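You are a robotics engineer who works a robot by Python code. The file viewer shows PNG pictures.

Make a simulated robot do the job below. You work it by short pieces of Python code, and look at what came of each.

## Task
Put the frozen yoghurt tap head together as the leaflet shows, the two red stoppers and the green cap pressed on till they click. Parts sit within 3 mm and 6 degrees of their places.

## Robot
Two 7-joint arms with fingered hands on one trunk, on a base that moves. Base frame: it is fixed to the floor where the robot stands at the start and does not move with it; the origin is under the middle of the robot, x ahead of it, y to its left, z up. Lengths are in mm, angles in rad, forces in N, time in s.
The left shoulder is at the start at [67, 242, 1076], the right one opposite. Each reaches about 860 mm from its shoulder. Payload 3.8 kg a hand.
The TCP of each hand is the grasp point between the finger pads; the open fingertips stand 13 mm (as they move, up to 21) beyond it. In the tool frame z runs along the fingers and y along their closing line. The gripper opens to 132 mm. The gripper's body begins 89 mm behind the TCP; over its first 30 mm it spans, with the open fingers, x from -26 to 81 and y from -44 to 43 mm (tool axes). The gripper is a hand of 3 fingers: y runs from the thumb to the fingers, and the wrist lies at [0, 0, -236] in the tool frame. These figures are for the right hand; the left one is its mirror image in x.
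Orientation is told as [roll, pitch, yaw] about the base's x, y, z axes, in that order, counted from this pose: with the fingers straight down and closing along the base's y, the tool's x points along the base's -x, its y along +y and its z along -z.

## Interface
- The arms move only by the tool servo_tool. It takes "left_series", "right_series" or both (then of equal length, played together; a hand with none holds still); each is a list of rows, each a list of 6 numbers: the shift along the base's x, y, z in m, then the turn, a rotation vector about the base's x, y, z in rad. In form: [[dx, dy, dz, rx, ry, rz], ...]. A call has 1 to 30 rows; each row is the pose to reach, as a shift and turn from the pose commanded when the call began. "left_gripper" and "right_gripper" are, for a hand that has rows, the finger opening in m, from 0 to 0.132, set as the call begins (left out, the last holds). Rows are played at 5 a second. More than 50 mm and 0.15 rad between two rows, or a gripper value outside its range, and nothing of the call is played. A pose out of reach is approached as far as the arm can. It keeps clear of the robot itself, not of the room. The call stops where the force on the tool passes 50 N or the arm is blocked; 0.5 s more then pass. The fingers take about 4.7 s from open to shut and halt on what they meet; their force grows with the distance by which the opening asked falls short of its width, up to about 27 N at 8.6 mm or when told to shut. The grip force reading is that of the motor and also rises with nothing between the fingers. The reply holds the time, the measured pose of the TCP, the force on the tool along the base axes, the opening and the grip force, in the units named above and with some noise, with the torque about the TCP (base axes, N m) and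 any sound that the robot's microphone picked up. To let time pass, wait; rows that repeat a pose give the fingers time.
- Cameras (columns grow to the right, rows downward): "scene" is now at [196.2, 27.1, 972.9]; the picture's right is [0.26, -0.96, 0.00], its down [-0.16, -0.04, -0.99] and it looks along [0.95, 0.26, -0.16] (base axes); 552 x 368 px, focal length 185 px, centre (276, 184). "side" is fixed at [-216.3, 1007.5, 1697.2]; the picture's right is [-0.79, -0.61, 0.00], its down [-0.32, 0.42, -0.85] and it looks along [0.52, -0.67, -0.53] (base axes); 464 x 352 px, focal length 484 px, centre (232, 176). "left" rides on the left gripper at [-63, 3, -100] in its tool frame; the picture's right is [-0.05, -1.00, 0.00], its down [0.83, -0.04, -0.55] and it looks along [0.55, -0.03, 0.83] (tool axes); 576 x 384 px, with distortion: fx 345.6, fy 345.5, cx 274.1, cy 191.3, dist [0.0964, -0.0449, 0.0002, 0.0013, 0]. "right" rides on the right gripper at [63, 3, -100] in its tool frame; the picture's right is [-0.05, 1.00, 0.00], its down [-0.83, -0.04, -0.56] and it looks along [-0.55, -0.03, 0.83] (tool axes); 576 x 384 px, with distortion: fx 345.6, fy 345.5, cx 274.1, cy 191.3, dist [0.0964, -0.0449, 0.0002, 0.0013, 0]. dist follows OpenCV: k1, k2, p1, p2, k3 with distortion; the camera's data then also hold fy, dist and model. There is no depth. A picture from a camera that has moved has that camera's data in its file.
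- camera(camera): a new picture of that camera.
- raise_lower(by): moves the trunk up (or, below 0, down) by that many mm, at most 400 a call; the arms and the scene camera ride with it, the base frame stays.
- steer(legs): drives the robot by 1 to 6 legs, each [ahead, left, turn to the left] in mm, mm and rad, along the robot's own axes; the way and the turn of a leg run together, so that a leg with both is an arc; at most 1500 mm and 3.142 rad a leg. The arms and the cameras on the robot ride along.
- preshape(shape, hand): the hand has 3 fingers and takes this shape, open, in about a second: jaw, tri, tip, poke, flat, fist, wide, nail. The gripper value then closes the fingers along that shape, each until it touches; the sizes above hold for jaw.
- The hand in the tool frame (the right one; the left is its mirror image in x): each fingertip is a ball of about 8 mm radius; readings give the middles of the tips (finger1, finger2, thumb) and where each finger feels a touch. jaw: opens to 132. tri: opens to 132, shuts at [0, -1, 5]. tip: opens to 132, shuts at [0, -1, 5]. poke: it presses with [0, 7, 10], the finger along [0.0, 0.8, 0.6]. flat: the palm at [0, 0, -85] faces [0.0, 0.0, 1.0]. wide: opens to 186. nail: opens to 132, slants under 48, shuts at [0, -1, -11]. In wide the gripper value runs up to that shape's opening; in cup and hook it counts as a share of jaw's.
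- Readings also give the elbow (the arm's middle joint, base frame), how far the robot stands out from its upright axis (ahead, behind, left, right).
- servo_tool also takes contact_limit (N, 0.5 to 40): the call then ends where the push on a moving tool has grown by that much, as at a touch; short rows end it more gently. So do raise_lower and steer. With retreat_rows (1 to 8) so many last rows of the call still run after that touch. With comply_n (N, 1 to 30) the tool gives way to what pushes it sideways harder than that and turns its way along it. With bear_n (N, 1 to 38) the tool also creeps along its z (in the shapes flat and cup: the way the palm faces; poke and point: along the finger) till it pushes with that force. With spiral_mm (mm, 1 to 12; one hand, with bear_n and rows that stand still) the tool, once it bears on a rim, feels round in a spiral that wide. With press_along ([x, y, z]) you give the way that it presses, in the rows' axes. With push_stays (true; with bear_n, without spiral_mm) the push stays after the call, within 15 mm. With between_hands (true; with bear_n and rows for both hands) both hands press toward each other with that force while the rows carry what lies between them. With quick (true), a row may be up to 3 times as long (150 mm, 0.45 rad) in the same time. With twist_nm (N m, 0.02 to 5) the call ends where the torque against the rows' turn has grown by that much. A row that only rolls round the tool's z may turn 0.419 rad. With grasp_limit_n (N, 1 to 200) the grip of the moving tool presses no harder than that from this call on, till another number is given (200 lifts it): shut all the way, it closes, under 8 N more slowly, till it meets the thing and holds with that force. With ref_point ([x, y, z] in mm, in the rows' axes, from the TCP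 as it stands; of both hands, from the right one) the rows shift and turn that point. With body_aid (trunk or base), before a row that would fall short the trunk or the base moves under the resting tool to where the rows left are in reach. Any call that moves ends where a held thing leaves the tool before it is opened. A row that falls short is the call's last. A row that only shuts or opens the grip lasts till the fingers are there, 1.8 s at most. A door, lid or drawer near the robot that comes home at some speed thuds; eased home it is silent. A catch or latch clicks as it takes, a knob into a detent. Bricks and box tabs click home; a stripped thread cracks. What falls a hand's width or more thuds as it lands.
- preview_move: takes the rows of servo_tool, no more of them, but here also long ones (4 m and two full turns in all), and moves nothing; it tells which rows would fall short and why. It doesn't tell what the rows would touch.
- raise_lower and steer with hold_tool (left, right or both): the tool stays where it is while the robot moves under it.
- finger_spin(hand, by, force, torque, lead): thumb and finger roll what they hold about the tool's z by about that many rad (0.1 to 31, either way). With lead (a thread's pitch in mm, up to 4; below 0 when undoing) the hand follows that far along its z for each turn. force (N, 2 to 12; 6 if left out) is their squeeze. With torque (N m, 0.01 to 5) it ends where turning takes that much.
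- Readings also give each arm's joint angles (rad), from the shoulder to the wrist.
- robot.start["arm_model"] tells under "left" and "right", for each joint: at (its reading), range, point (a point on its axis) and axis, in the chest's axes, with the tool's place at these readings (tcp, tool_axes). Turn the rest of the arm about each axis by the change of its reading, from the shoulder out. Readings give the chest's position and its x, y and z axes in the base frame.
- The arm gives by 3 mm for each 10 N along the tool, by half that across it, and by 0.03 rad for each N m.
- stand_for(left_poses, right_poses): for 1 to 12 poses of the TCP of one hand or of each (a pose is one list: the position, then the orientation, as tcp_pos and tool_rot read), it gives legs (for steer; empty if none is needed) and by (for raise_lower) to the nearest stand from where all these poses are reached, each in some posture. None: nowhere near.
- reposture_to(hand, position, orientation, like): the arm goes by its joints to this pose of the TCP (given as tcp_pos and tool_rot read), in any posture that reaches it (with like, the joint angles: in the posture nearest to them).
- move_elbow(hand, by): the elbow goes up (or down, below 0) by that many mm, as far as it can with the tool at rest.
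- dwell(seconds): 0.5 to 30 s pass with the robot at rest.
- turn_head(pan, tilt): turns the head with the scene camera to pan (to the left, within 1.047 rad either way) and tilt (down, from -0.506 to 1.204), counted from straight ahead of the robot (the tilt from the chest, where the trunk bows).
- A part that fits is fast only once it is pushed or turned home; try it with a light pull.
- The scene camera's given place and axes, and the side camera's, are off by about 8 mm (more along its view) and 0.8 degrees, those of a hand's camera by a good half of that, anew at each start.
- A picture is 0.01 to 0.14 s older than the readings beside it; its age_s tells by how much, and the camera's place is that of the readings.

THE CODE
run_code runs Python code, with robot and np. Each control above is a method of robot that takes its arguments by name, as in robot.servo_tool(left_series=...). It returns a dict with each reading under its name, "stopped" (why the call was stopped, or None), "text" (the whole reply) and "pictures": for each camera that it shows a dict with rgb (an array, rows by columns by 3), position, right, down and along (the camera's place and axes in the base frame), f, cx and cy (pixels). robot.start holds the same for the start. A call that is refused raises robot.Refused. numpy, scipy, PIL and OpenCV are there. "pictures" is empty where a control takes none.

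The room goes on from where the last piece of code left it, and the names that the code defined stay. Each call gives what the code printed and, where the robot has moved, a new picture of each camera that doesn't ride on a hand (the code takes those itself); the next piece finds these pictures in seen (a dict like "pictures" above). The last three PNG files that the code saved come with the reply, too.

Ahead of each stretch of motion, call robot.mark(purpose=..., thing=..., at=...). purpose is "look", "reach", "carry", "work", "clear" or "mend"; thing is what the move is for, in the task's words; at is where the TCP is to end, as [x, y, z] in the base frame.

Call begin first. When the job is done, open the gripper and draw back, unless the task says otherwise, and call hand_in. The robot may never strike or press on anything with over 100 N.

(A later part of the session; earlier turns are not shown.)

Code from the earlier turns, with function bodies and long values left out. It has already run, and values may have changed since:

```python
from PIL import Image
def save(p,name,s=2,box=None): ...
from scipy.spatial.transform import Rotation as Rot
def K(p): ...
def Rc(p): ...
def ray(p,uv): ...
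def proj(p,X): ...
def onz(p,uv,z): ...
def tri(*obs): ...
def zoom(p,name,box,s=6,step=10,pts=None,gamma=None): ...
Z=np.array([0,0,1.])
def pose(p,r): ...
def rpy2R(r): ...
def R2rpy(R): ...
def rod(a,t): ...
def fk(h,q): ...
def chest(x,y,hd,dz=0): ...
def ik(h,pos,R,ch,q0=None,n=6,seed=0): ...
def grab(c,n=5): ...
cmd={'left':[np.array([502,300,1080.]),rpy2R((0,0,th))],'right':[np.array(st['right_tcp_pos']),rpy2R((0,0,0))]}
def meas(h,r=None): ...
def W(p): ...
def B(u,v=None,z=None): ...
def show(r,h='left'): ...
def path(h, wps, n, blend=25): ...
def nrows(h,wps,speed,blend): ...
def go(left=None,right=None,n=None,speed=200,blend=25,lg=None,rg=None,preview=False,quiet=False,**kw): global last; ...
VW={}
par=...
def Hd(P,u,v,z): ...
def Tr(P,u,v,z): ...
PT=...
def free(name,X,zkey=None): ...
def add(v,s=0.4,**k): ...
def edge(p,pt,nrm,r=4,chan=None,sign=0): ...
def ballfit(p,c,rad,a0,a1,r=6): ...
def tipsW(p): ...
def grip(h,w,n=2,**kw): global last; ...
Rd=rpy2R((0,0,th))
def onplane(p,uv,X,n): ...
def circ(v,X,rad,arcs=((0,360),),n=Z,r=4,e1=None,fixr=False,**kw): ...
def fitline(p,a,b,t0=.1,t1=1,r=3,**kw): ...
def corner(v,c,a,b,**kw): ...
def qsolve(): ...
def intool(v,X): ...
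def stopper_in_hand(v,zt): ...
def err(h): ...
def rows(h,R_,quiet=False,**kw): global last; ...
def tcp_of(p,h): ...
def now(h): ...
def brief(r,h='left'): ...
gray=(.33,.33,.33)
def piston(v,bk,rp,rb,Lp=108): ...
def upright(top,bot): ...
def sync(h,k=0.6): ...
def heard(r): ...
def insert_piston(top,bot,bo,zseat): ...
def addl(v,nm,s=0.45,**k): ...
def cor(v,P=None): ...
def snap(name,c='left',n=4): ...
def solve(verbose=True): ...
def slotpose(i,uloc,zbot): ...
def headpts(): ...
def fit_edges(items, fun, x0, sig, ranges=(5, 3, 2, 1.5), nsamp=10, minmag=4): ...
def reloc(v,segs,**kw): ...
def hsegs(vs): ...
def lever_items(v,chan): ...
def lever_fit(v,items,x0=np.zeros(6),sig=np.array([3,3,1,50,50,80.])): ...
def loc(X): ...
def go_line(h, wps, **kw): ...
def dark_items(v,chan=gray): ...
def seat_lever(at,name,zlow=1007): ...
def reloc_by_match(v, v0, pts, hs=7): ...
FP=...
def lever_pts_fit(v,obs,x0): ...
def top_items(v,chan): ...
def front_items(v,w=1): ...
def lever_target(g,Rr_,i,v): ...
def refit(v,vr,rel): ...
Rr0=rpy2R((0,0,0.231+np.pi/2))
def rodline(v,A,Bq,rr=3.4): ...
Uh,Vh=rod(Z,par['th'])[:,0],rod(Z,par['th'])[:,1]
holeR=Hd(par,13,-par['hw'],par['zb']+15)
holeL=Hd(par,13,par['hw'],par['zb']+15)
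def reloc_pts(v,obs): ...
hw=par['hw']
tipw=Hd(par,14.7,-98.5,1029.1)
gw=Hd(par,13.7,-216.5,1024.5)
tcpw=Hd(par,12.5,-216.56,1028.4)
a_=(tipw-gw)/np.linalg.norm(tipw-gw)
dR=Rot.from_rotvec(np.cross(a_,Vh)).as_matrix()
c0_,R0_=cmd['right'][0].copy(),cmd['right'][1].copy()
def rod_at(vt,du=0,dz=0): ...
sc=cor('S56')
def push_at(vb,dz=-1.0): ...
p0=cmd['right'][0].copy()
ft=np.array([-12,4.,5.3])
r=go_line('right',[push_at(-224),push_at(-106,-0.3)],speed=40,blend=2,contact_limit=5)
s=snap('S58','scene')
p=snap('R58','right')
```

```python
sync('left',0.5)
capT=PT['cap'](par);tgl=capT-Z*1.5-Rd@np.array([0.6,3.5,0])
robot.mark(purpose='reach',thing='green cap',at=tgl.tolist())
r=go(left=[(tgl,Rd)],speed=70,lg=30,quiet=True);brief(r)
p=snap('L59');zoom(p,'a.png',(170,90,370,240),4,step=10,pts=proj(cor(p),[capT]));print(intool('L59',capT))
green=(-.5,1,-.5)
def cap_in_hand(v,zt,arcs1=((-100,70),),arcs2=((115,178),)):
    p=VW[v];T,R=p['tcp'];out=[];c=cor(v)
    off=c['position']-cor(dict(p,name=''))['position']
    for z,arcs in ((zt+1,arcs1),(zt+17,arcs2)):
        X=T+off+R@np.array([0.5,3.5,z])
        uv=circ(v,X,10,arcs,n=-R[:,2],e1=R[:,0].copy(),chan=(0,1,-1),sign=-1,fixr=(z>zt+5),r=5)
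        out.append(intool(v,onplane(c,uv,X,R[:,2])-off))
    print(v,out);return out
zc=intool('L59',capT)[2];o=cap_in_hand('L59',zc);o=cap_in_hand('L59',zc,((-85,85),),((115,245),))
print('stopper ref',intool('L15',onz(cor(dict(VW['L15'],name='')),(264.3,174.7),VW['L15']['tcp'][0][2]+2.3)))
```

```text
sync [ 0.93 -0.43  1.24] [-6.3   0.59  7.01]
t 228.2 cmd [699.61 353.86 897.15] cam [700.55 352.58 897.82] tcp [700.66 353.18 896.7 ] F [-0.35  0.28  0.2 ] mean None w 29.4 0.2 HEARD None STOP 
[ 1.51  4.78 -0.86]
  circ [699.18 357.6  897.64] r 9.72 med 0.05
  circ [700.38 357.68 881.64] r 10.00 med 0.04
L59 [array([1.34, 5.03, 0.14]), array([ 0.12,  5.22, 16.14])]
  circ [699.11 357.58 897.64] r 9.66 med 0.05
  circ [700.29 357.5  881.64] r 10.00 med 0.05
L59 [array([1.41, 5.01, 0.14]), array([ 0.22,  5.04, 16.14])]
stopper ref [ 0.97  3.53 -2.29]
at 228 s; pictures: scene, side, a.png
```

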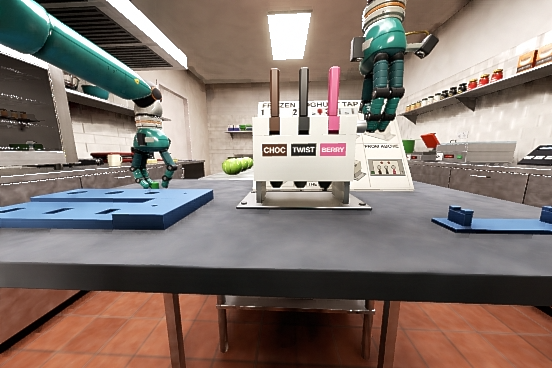

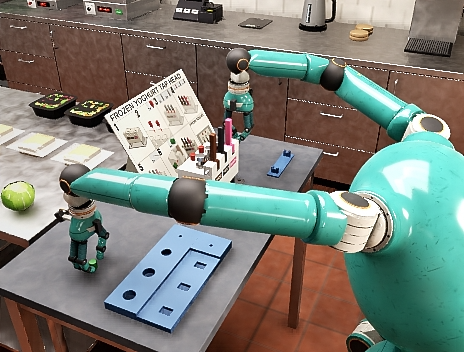

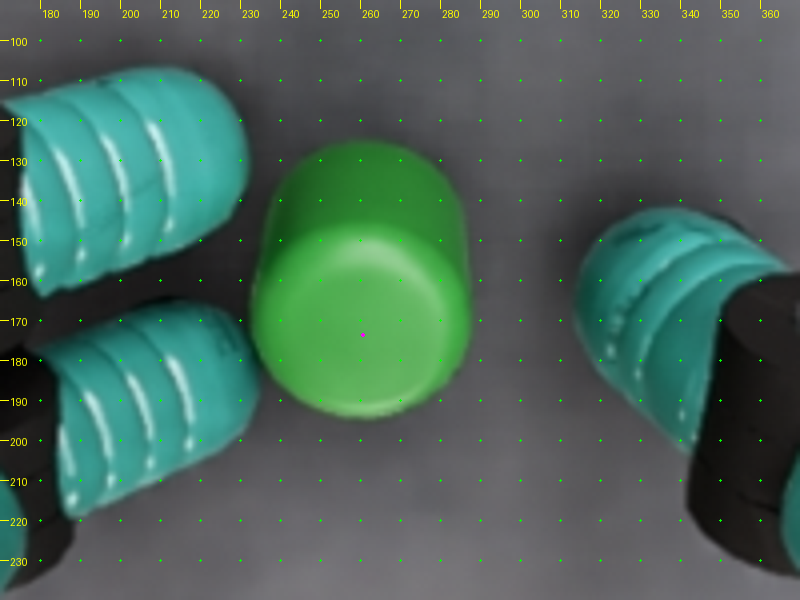

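```python
r=rows('left',[B(-0.4,1.2,-0.6)]*2,left_gripper=0,grasp_limit_n=16,quiet=True)
r=grip('left',0,1)
assert 8<r['left_grip_width']<17
snap('L60');cap_in_hand('L60',zc-0.6)
Rcap=rod(Uh,-np.pi/2)@rpy2R((0,0,par['th']));co=np.array([1.0,3.5,16.5])
tgl=holeL+Vh*(17+22)-Rcap@co;p0=cmd['left'][0].copy()
robot.mark(purpose='carry',thing='green cap',at=(holeL+Vh*2-Rcap@co).tolist())
r=go(left=[(p0+Z*50,Rd),(tgl+Vh*45,Rcap),(tgl,Rcap)],speed=150,blend=25,quiet=True);show(r,'both')
p=snap('L61');zoom(p,'a.png',(130,0,430,240),4,step=20,pts=proj(cor(p),[holeL,holeL+Vh*17,PT['topFL'](par),PT['midFL'](par),PT['kBL0'](par),PT['botFL'](par)]))
s=snap('S61','scene');reloc_by_match('S61','S0',FP);zoom(s,'b.png',(200,100,280,155),10,pts=proj(cor(s),[holeL,holeL+Vh*17,holeL+Vh*39]))
```

```text
t 229.9 stopped: None
  left uvz [698.1  353.66 895.9 ] rot [-0.006, 0.002, 0.232] F(uvz) [-0.24 -0.15  2.2 ] M [ 0.02 -0.01  0.02] w 12.5 gf 16.5
   tips [[-11.5, 13.1, 4.6], [11.8, 12.5, 5.2], [-0.3, -13.0, 2.6]] q [2.129, 1.307, -2.011, 0.894, -1.019, 1.379, -1.426]
  >> left_mean force : [-0.46, 0.35, 0.96]
  >> left_touch : [[-8.2, 8.7, 3.9], [6.7, 9.1, 3.7], [0.9, -7.6, 2.8]]
  >> right_mean force : [1.05, -3.86, -0.32]
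  >> right_touch : [None, [-14.8, 6.0, 2.3], None]
  >> left joints allow a turn about the tool's z of : [1.571, -4.538]
  circ [698.55 357.25 895.58] r 9.73 med 0.09
  circ [699.76 357.19 879.58] r 10.00 med 0.05
L60 [array([ 0.36,  2.78, -0.46]), array([-0.87,  2.79, 15.54])]
t 235.4 stopped: None
  left uvz [ 541.32   97.59 1028.8 ] rot [-1.575, 0.002, 0.232] F(uvz) [ 0.07  0.29 -0.3 ] M [-0.03 -0.02  0.02] w 12.4 gf 15.6
   tips [[-11.5, 13.1, 4.6], [11.8, 12.5, 5.2], [0.3, -14.4, 3.2]] q [1.873, 1.726, -1.81, 1.815, 0.503, 0.995, -2.15]
  right uvz [ 545.58 -170.21 1029.  ] rot [-0.002, -0.001, 1.801] F(uvz) [-0.57 -2.02  0.5 ] M [-0.03  0.02  0.03] w 0.1 gf 2.9
   tips [[12.1, 3.3, 5.6], [-12.0, 4.2, 4.8], [-0.4, -5.2, 4.1]] q [2.253, 0.712, -1.306, 1.185, 1.82, -1.768, -2.372]
  >> left_touch : [[-7.8, 9.0, 3.8], [7.5, 7.7, 4.4], [0.9, -6.7, 2.9]]
  >> right_touch : [None, [-14.0, 5.4, 1.7], None]
  >> left joints allow a turn about the tool's z of : [0.873, -5.236]
  match S61 [ 0.01  0.01 -0.06  0.19 -0.35  0.24] 0.09251319760731273
at 235 s; pictures: scene, side, a.png, b.png
```

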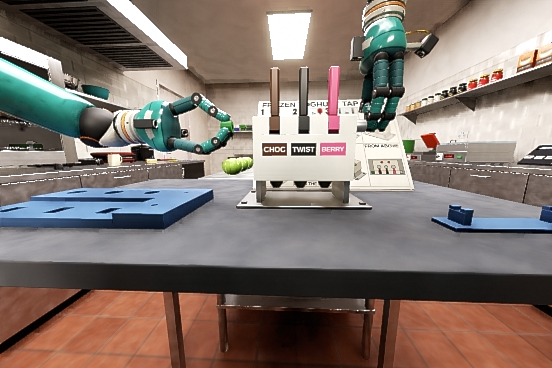

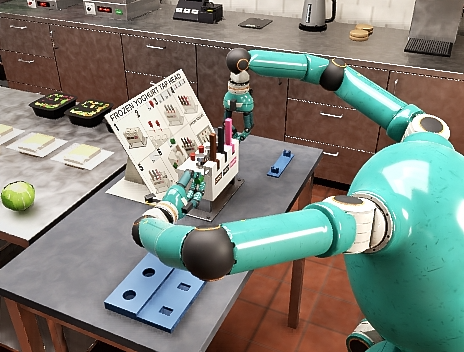

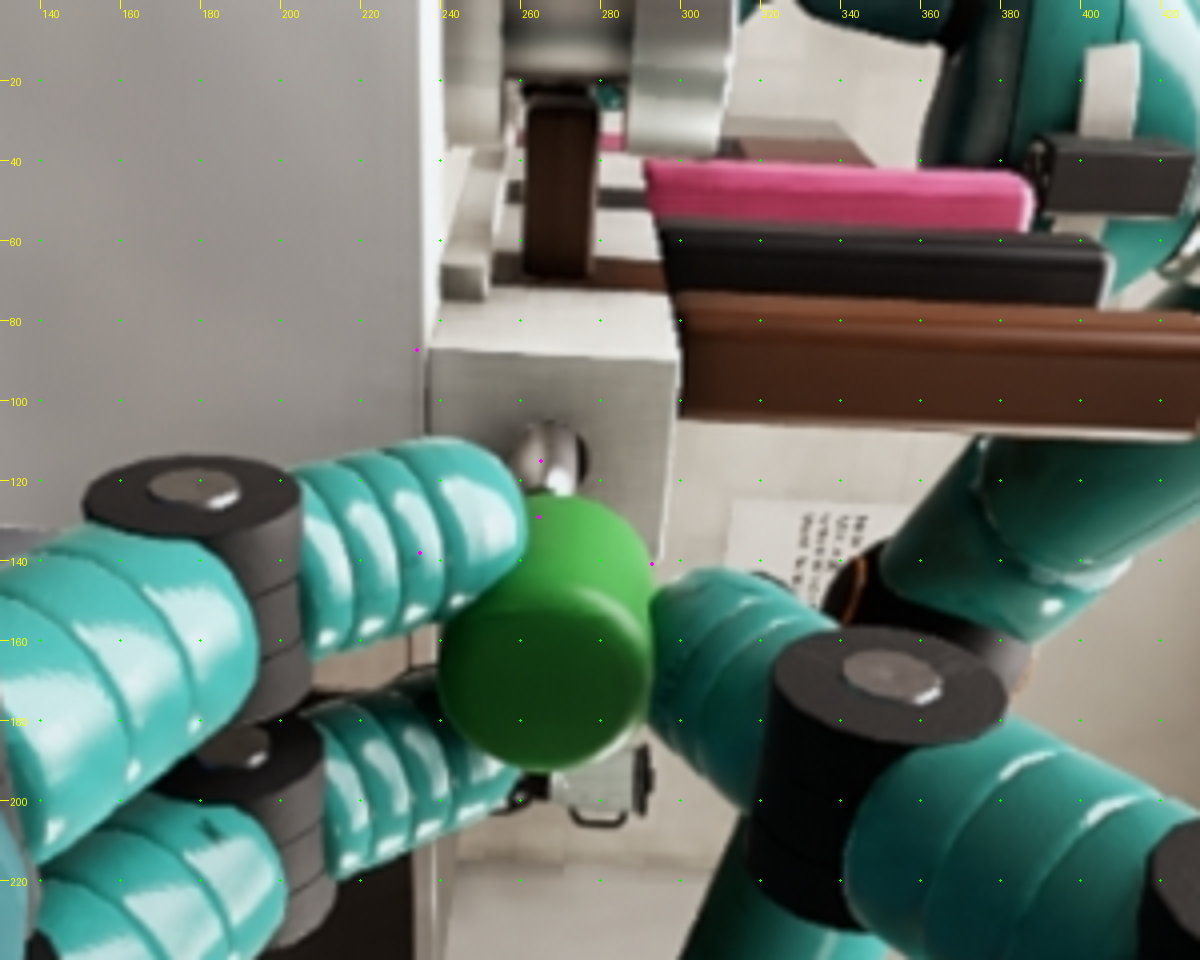

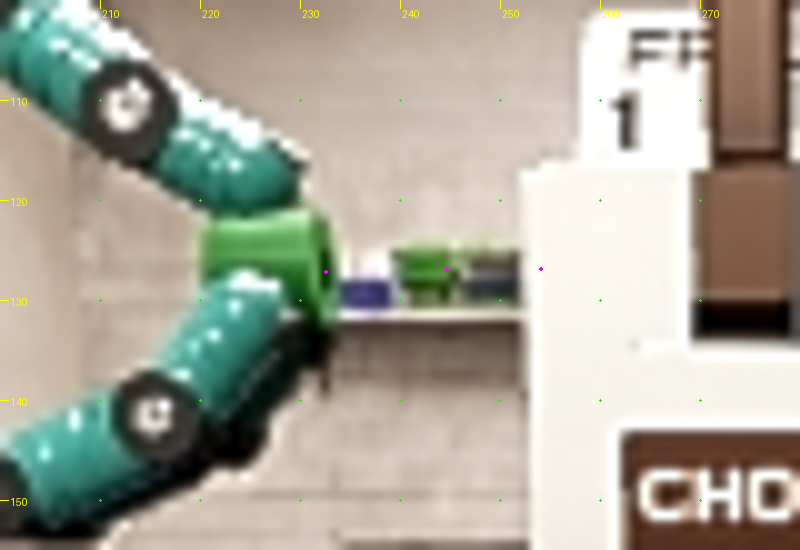

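```python
v='L61'
c0=corner(v,(299.5,89.7),(245,87),(296,135),chan=gray)
reloc_pts(v,[(Hd(par,26,hw,par['zb']+30),c0),(Hd(par,26,hw,par['zb']),(236.8,86.5)),(holeL,(267.8,114.5))])
o=cap_in_hand(v,zc-0.9,((-90,75),),((118,185),))
p=VW[v];off=cor(v)['position']-cor(dict(p,name=''))['position'];T,R=p['tcp']
for X in o: print(loc(T+off+R@X))
print('rod edges',loc(onplane(cor(v),(258,116),holeL+Vh*2,Vh)),loc(onplane(cor(v),(274.3,117),holeL+Vh*2,Vh)),loc(onplane(cor(v),(266.5,105.3),holeL,Vh)))
sc=cor('S61');print([loc(onplane(sc,uv,holeL,Uh)) for uv in [(245.3,127.5),(232.2,126.7),(221.3,127.5)]])
zoom(p,'a.png',(230,80,310,200),7)
```

```text
corner (299.5, 89.7) -> [300.84  90.36]
  reloc L61 [-1.03  0.12 -0.18 -0.22 -0.67 -0.87] [-0.06 -0.53  0.06  0.03 -0.05  0.48]
  circ [ 540.38   97.71 1023.7 ] r 9.09 med 0.10
  circ [ 541.9    81.72 1024.69] r 10.00 med 0.04
L61 [array([ 0.36,  3.41, -0.76]), array([-1.05,  2.52, 15.24])]
[  13.52  143.91 1023.7 ]
[  14.96  127.92 1024.69]
rod edges [  13.01   90.07 1019.41] [  12.91   90.07 1027.35] [  17.81   88.07 1023.32]
[array([  13.  ,  103.99, 1023.31]), array([  13.  ,  127.78, 1024.94]), array([  13.  ,  147.8 , 1023.75])]
at 235 s; pictures: a.png
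```

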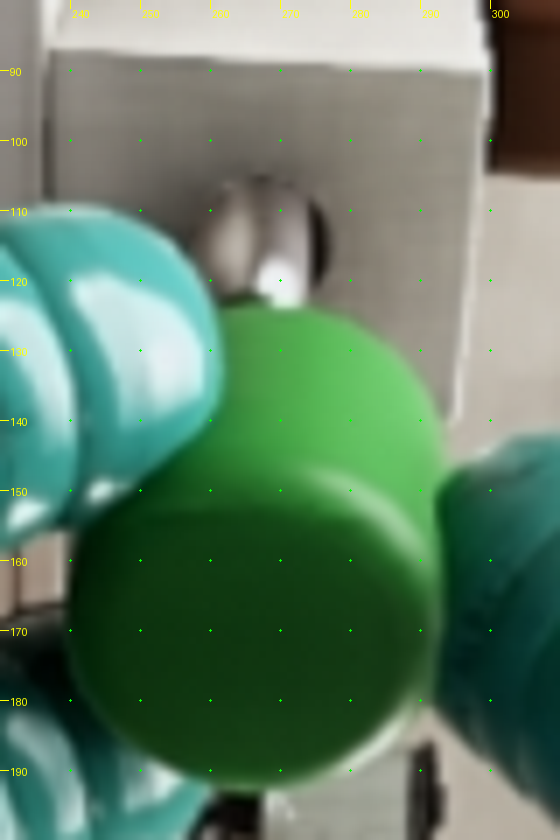

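```python
robot.mark(purpose='work',thing='pivot rod',at=cmd['right'][0].tolist())
r=rows('right',[np.zeros(3)]*6,bear_n=18,press_along=Vh.tolist(),push_stays=True)
print(r['text'][-400:])
endw=Hd(par,13.6,127.8,1024.8);tcpw=T+off;dR=rod(Uh,0.055)
c0_,R0_=cmd['left'][0].copy(),cmd['left'][1].copy()
def cap_at(ve,du=0,dz=0):
    t=Hd(par,13.3+du,ve,1023.5+dz);return (c0_+(t-dR@(endw-tcpw))-tcpw,dR@R0_)
robot.mark(purpose='work',thing='green cap',at=cap_at(89)[0].tolist())
r=go_line('left',[cap_at(112),cap_at(87)],speed=22,blend=2,contact_limit=4)
print('open end at',87+(cmd['left'][0]-cap_at(87)[0])@Vh,'right F',W(r['right_contact_force']))
s=snap('S62','scene');zoom(s,'b.png',(220,100,400,155),7)
p=snap('L62');zoom(p,'a.png',(200,70,340,220),5)
```

```text
t 237.1 stopped: None
  right uvz [ 546.6  -169.32 1028.9 ] rot [0.0, 0.004, 1.798] F(uvz) [ -0.77 -19.52   1.7 ] M [ 0.01 -0.01  0.21] w 0.1 gf 3.3
   tips [[12.1, 3.3, 5.6], [-12.2, 3.4, 4.5], [-0.4, -5.2, 4.1]] q [2.255, 0.698, -1.304, 1.175, 1.815, -1.775, -2.365]
  >> left_mean force : [0.0, 0.06, -0.02]
  >> left_touch : [[-7.5, 9.1, 4.3], [6.9, 8.8, 3.9], [0.4, -8.0, 2.8]]
  >> right_mean force : [2.79, -13.81, 1.12]
  >> right_still pressing with : 18
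  >> right_touch : [None, [-15.5, 8.1, 2.8], None]
  >> right joints allow a turn about the tool's z of : [5.76, -0.524]
815, -1.775, -2.365]
right_elbow: [391.8, -266.8, 1200.3]
right joints allow a turn about the tool's z of: [5.76, -0.524]
trunk travel left (down, up): [-388.0, 94.0]
robot x, y, heading: [1.0, -2.1, 0.002]
stands out: [624.0, 280.0, 602.0, 337.0]
chest position: [37.8, -2.3, 1087.3]
chest axes: [[0.9028, 0.0007, -0.43], [0.0002, 1.0, 0.002], [0.43, -0.0019, 0.9028]]
head pan, tilt: [0.265, 0.164]
t 241.1 cmd [ 540.75   60.59 1027.17] cam [ 539.94   61.45 1029.26] tcp [ 541.16   60.59 1027.1 ] F [ 0.6   0.38 -1.3 ] mean None w 12.4 16.1 HEARD None STOP stopped in row 13 (left hand): the force on the tool changed by as much as was asked; the 
open end at 91.17092331631898 right F [ -0.07 -17.32   1.9 ]
at 247 s; pictures: scene, side, b.png, a.png
```

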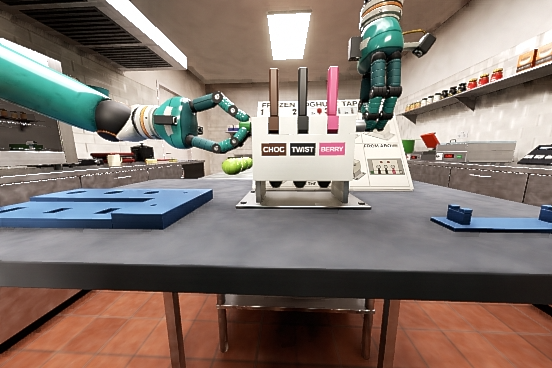

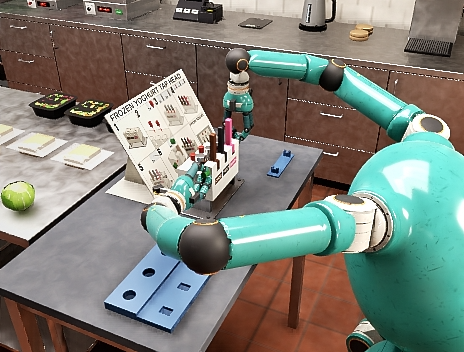

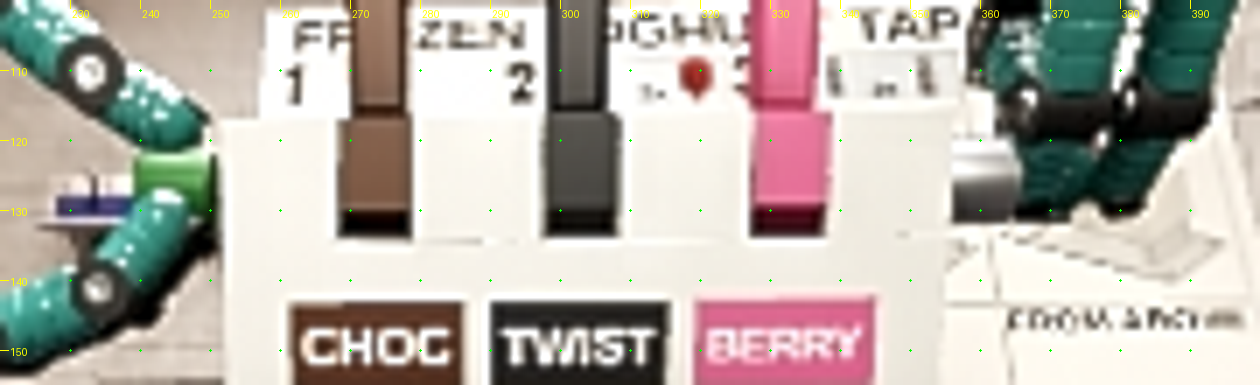

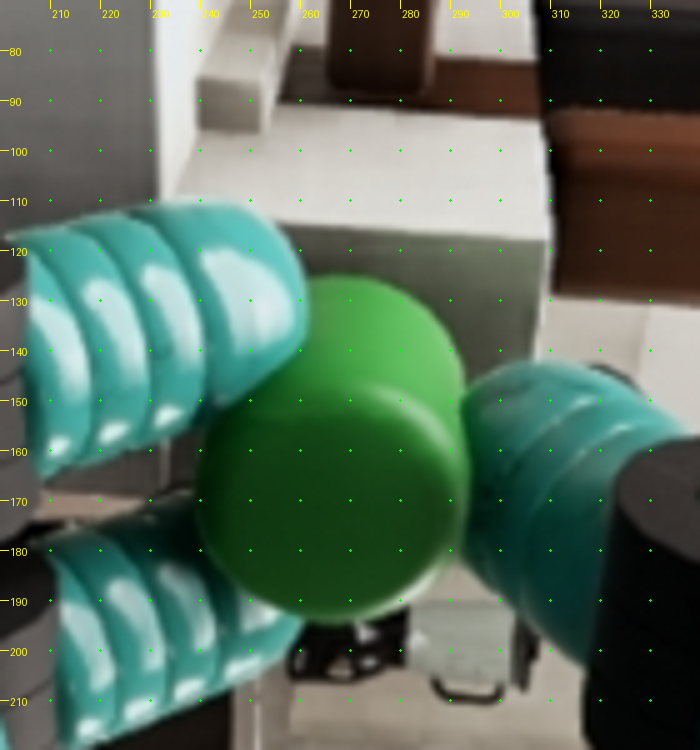

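```python
r=rows('left',[-Vh*d-Z*0.4*min(1,d) for d in (1,2,3,4,5,5.5,5.5,5.5)],contact_limit=14,quiet=True);brief(r);print('right F',W(r['right_contact_force']),W(r['right_tcp_pos']))
```

```text
t 250.8 cmd [ 540.78   55.09 1026.77] cam [ 540.33   59.47 1027.29] tcp [ 540.63   59.17 1026.4 ] F [-1.21  7.25  0.3 ] mean [-0.72  7.56  0.07] w 12.0 16.7 HEARD None STOP 
right F [ -0.72 -18.4    0.5 ] [ 546.6  -169.32 1029.1 ]
at 252 s; pictures: scene, side
```

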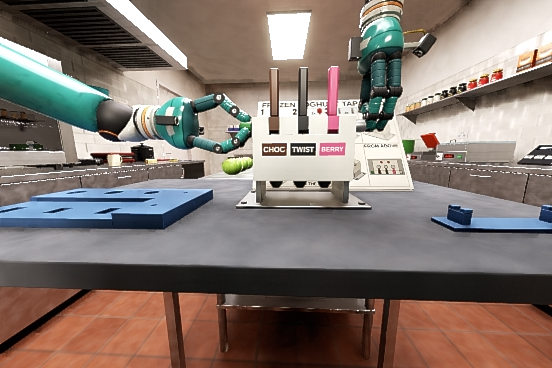

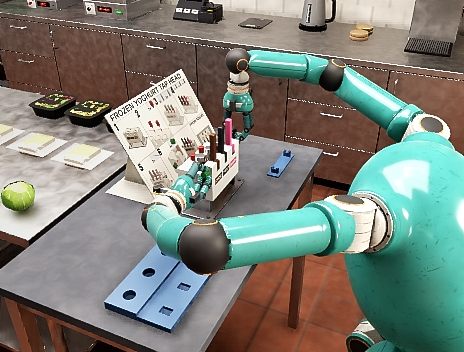

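```python
r=rows('left',[-Vh*d for d in (1,2,3,4,4,4)],contact_limit=10,quiet=True);brief(r);print('right F',W(r['right_contact_force']),W(r['right_tcp_pos']))
```

```text
t 255.1 cmd [ 540.8    51.09 1026.77] cam [ 541.5    57.16 1027.35] tcp [ 540.97   56.63 1026.6 ] F [-2.69 12.    0.8 ] mean [-2.68 12.33  0.11] w 12.3 16.2 HEARD snap STOP 
right F [ -0.82 -18.38   0.6 ] [ 546.38 -169.37 1029.1 ]
at 255 s; pictures: scene, side
```

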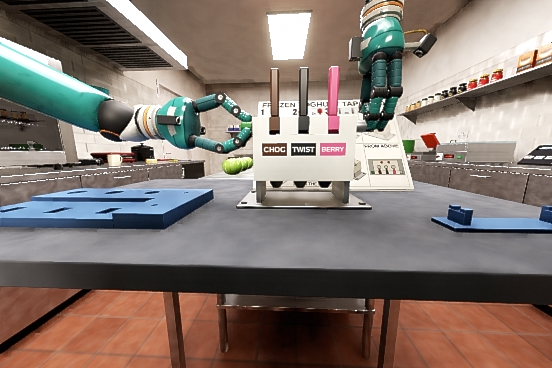

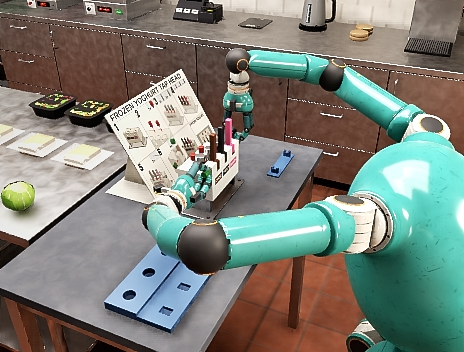

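```python
robot.mark(purpose='work',thing='green cap',at=(cmd['left'][0]+Vh*7.5).tolist())
hs_=[]
r=rows('left',[Vh*d-Uh*0.5*d/5.3 for d in (2,4,5.3,5.3,5.3)],quiet=True);brief(r);hs_.append(r.get('heard'))
for i in range(5):
    f=W(r['left_mean force'])[1]
    if r.get('heard') or f<-0.9: break
    r=rows('left',[Vh*min(1.5,(f+1.5)/2.2)]*3,quiet=True);brief(r);hs_.append(r.get('heard'))
print(hs_)
```

```text
t 256.2 cmd [ 540.27   56.39 1026.77] cam [ 541.7    58.35 1027.22] tcp [ 541.28   58.41 1027.3 ] F [-0.03  3.91  2.  ] mean [-0.45  4.04  0.85] w 12.2 16.0 HEARD None STOP 
t 256.9 cmd [ 540.27   57.89 1026.77] cam [ 541.46   58.76 1027.16] tcp [ 541.05   58.77 1027.2 ] F [0.64 0.98 1.9 ] mean [0.06 0.54 1.74] w 12.1 15.9 HEARD None STOP 
t 258.2 cmd [ 540.26   58.81 1026.77] cam [ 539.96   59.33 1027.08] tcp [ 540.26   58.44 1027.1 ] F [ 0.98 -2.89  1.1 ] mean [ 0.77 -0.3   1.2 ] w 11.8 15.7 HEARD None STOP 
t 258.9 cmd [ 540.26   59.36 1026.77] cam [ 539.95   59.33 1027.07] tcp [ 540.26   58.44 1027.1 ] F [ 1.09 -3.33  1.3 ] mean [ 1.67 -3.15  1.61] w 11.8 15.8 HEARD None STOP 
[None, None, None, None]
at 259 s; pictures: scene, side
```

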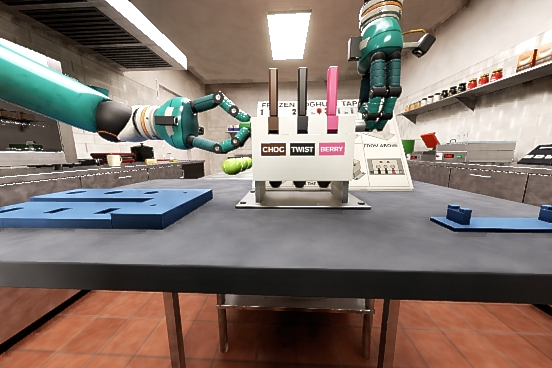

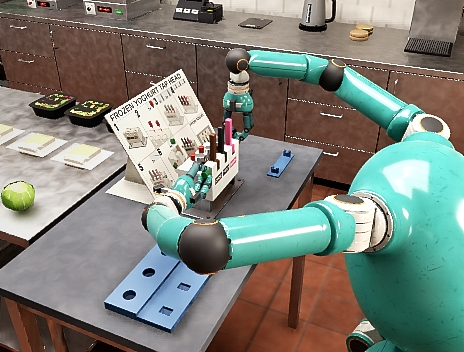

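```python
r=robot.dwell(seconds=0.5);last=r;print(r['time'],W(r['left_contact_force']),r.get('heard'),r.get('left_mean force'))
if W(r['left_contact_force'])[1]<-1 and not r.get('heard'):
    robot.mark(purpose='clear',thing='green cap',at=(cmd['left'][0]+Vh*110+Z*60).tolist())
    r=rows('left',[-Vh*0.9]*4,left_gripper=0.040,quiet=True);show(r,'both')
    p=snap('L63');zoom(p,'a.png',(200,70,340,220),5)
```

```text
259.4 [ 1.8  -2.87  1.4 ] None [2.04, -3.02, 1.24]
t 261.2 stopped: None
  left uvz [ 540.39   60.36 1026.2 ] rot [-1.523, 0.001, 0.231] F(uvz) [0.04 0.19 0.3 ] M [ 0.01 -0.    0.02] w 40.0 gf 0.1
   tips [[-12.2, 27.6, 4.0], [12.3, 27.9, 5.1], [0.7, -29.5, 3.8]] q [1.883, 1.682, -1.759, 1.866, 0.469, 0.86, -2.11]
  right uvz [ 546.5 -169.3 1028.9] rot [0.001, 0.006, 1.799] F(uvz) [ -0.7 -18.3   2.4] M [ 0.01 -0.    0.18] w 0.1 gf 2.8
   tips [[12.1, 3.3, 5.6], [-11.4, 4.8, 4.4], [0.5, -5.6, 2.5]] q [2.255, 0.698, -1.302, 1.176, 1.813, -1.777, -2.365]
  >> left_mean force : [0.16, 0.22, 0.39]
  >> right_mean force : [2.53, -18.51, 1.58]
  >> right_still pressing with : 18
  >> right_touch : [None, [-16.0, 7.5, 1.7], None]
  >> left joints allow a turn about the tool's z of : [0.873, -5.236]
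at 261 s; pictures: scene, side, a.png
```

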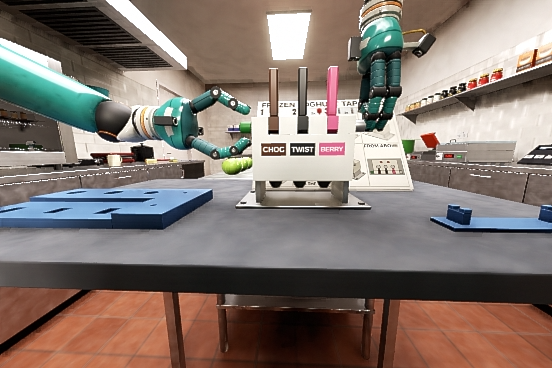

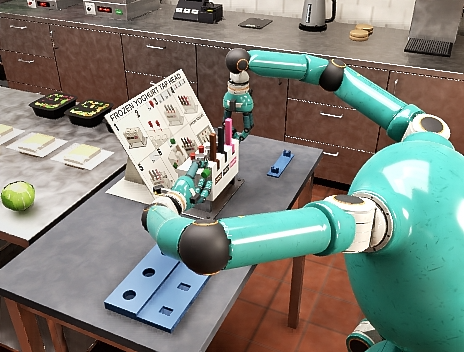

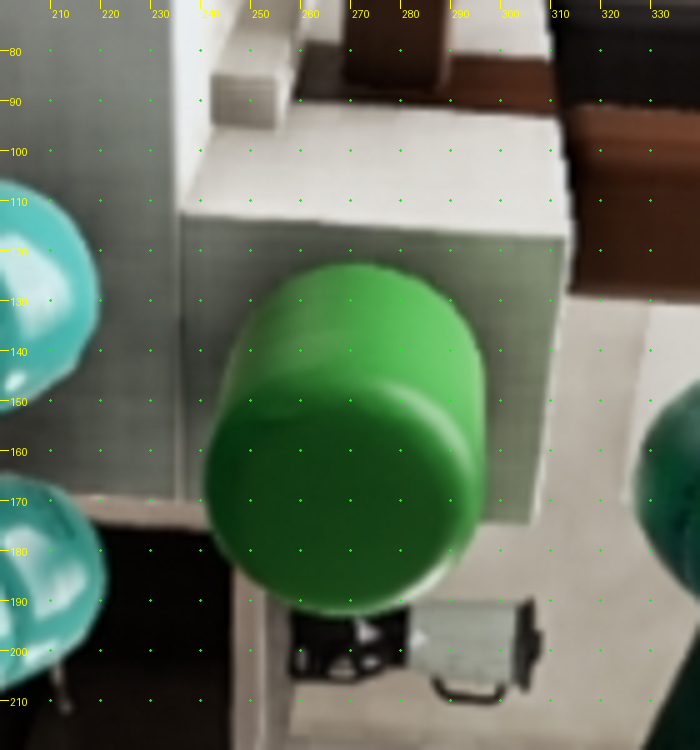

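```python
pl,pr=cmd['left'][0].copy(),cmd['right'][0].copy()
robot.mark(purpose='clear',thing='tap head',at=(pr-Vh*75+Z*110).tolist())
r=go(left=[(pl+Vh*25,cmd['left'][1])],right=[(pr-Vh*25,cmd['right'][1])],speed=60,quiet=True);heard(r)
r=go(left=[(pl+Vh*130+Z*70,cmd['left'][1])],right=[(pr-Vh*75+Z*110,cmd['right'][1])],speed=110,n=12,lg=80,rg=80);heard(r)
p=snap('R64','right');im=Image.fromarray(p['rgb']).crop((100,100,420,384)).rotate(180).resize((1120,994),Image.BICUBIC);im.save('a.png')
s=snap('S64','scene');zoom(s,'b.png',(225,55,385,160),7)
p=snap('L64');im=Image.fromarray(p['rgb']).crop((100,0,400,200)).rotate(90,expand=True).resize((700,1050),Image.BICUBIC);im.save('c.png')
```

```text
t 265.7 stopped: None
  left uvz [ 539.25  189.87 1095.5 ] rot [-1.526, 0.002, 0.233] F(uvz) [0.22 0.05 0.1 ] M [-0.01 -0.05 -0.03] w 78.0 gf 0.1
   tips [[-12.2, 47.6, 4.8], [11.8, 47.2, 5.9], [0.0, -48.5, 4.1]] q [1.902, 1.922, -1.686, 1.681, 0.304, 1.215, -1.822]
  right uvz [ 546.21 -233.34 1138.2 ] rot [0.0, 0.0, 1.802] F(uvz) [-0.08  0.12 -0.1 ] M [ 0.06  0.01 -0.04] w 80.1 gf 0.0
   tips [[12.1, 48.2, 5.0], [-12.4, 48.6, 5.3], [0.3, -48.7, 3.7]] q [2.436, 0.747, -1.347, 0.894, 1.88, -1.958, -2.623]
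  >> left joints allow a turn about the tool's z of : [1.047, -4.712]
  >> right joints allow a turn about the tool's z of : [5.76, -0.349]
at 266 s; pictures: scene, side, a.png, b.png, c.png
```

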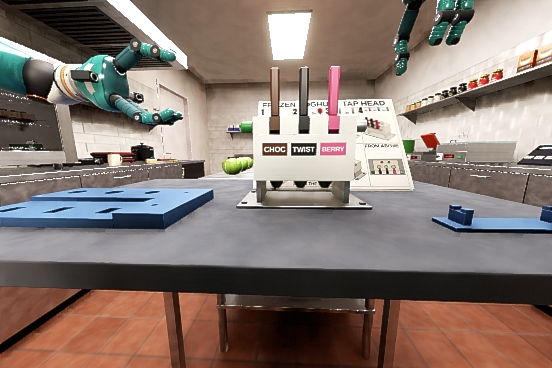

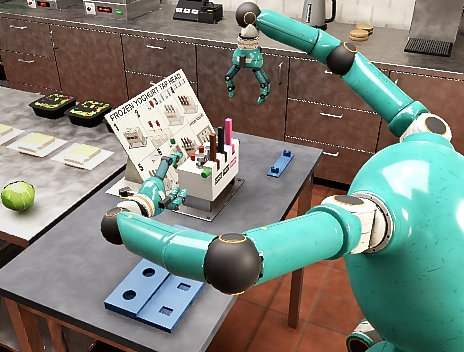

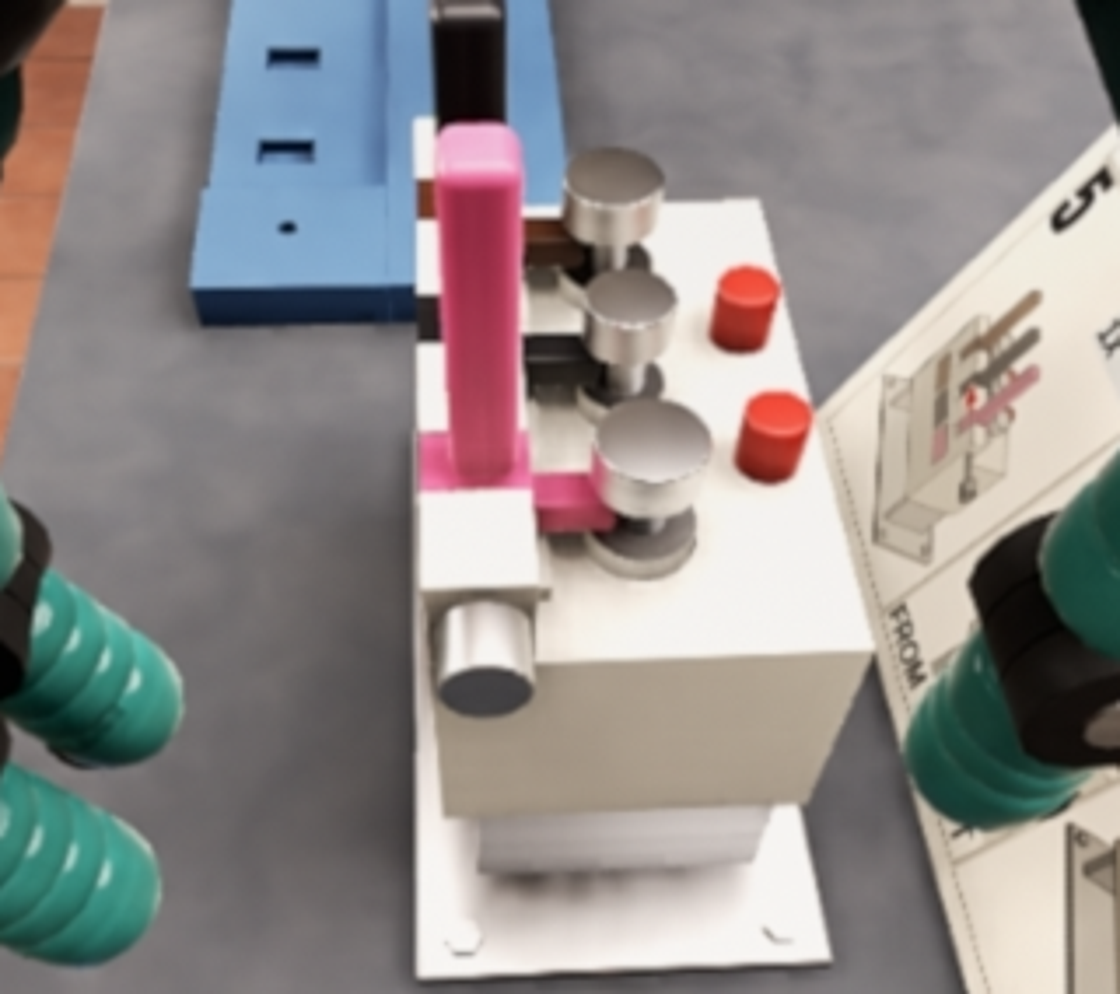

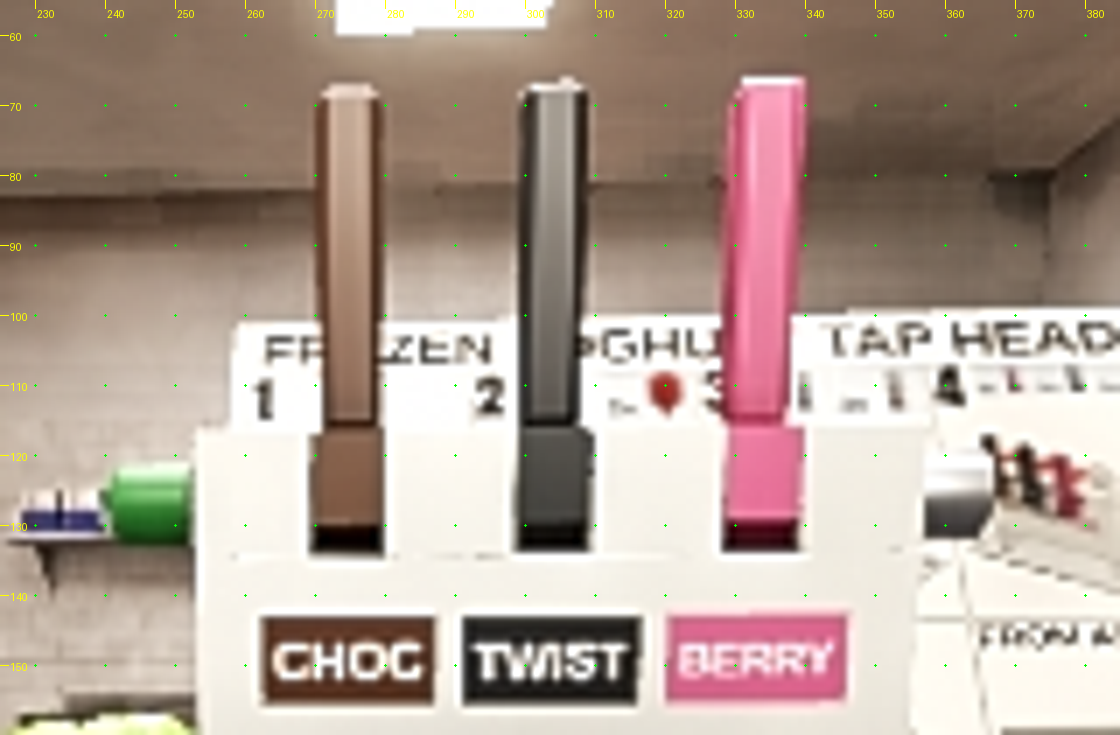

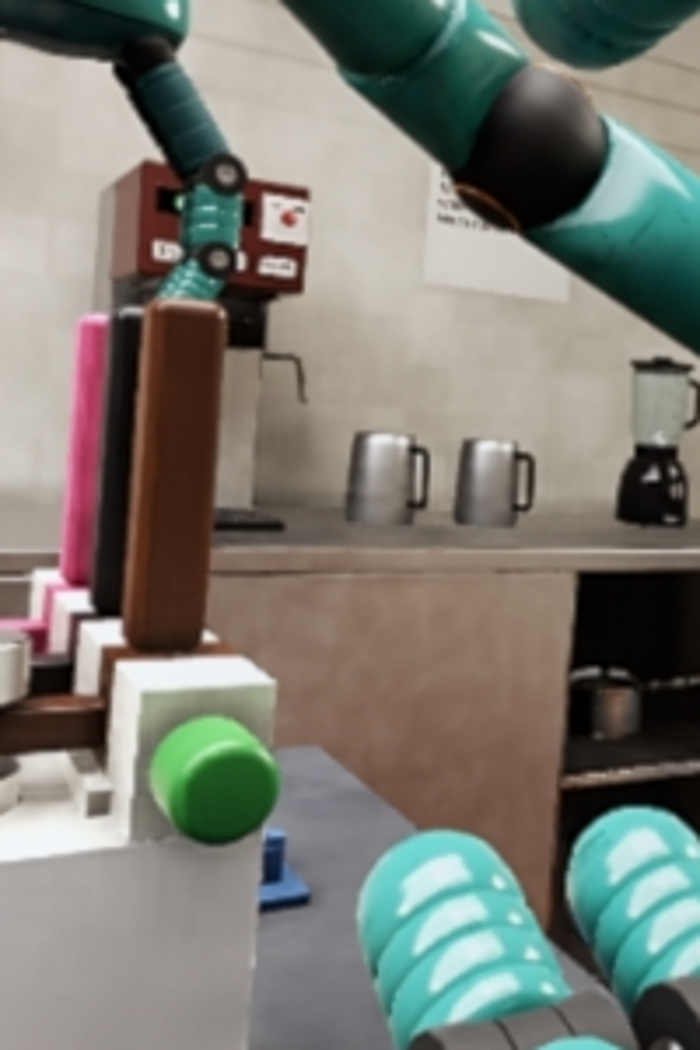

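Request:
hand_in()

```text
Handed in.
```

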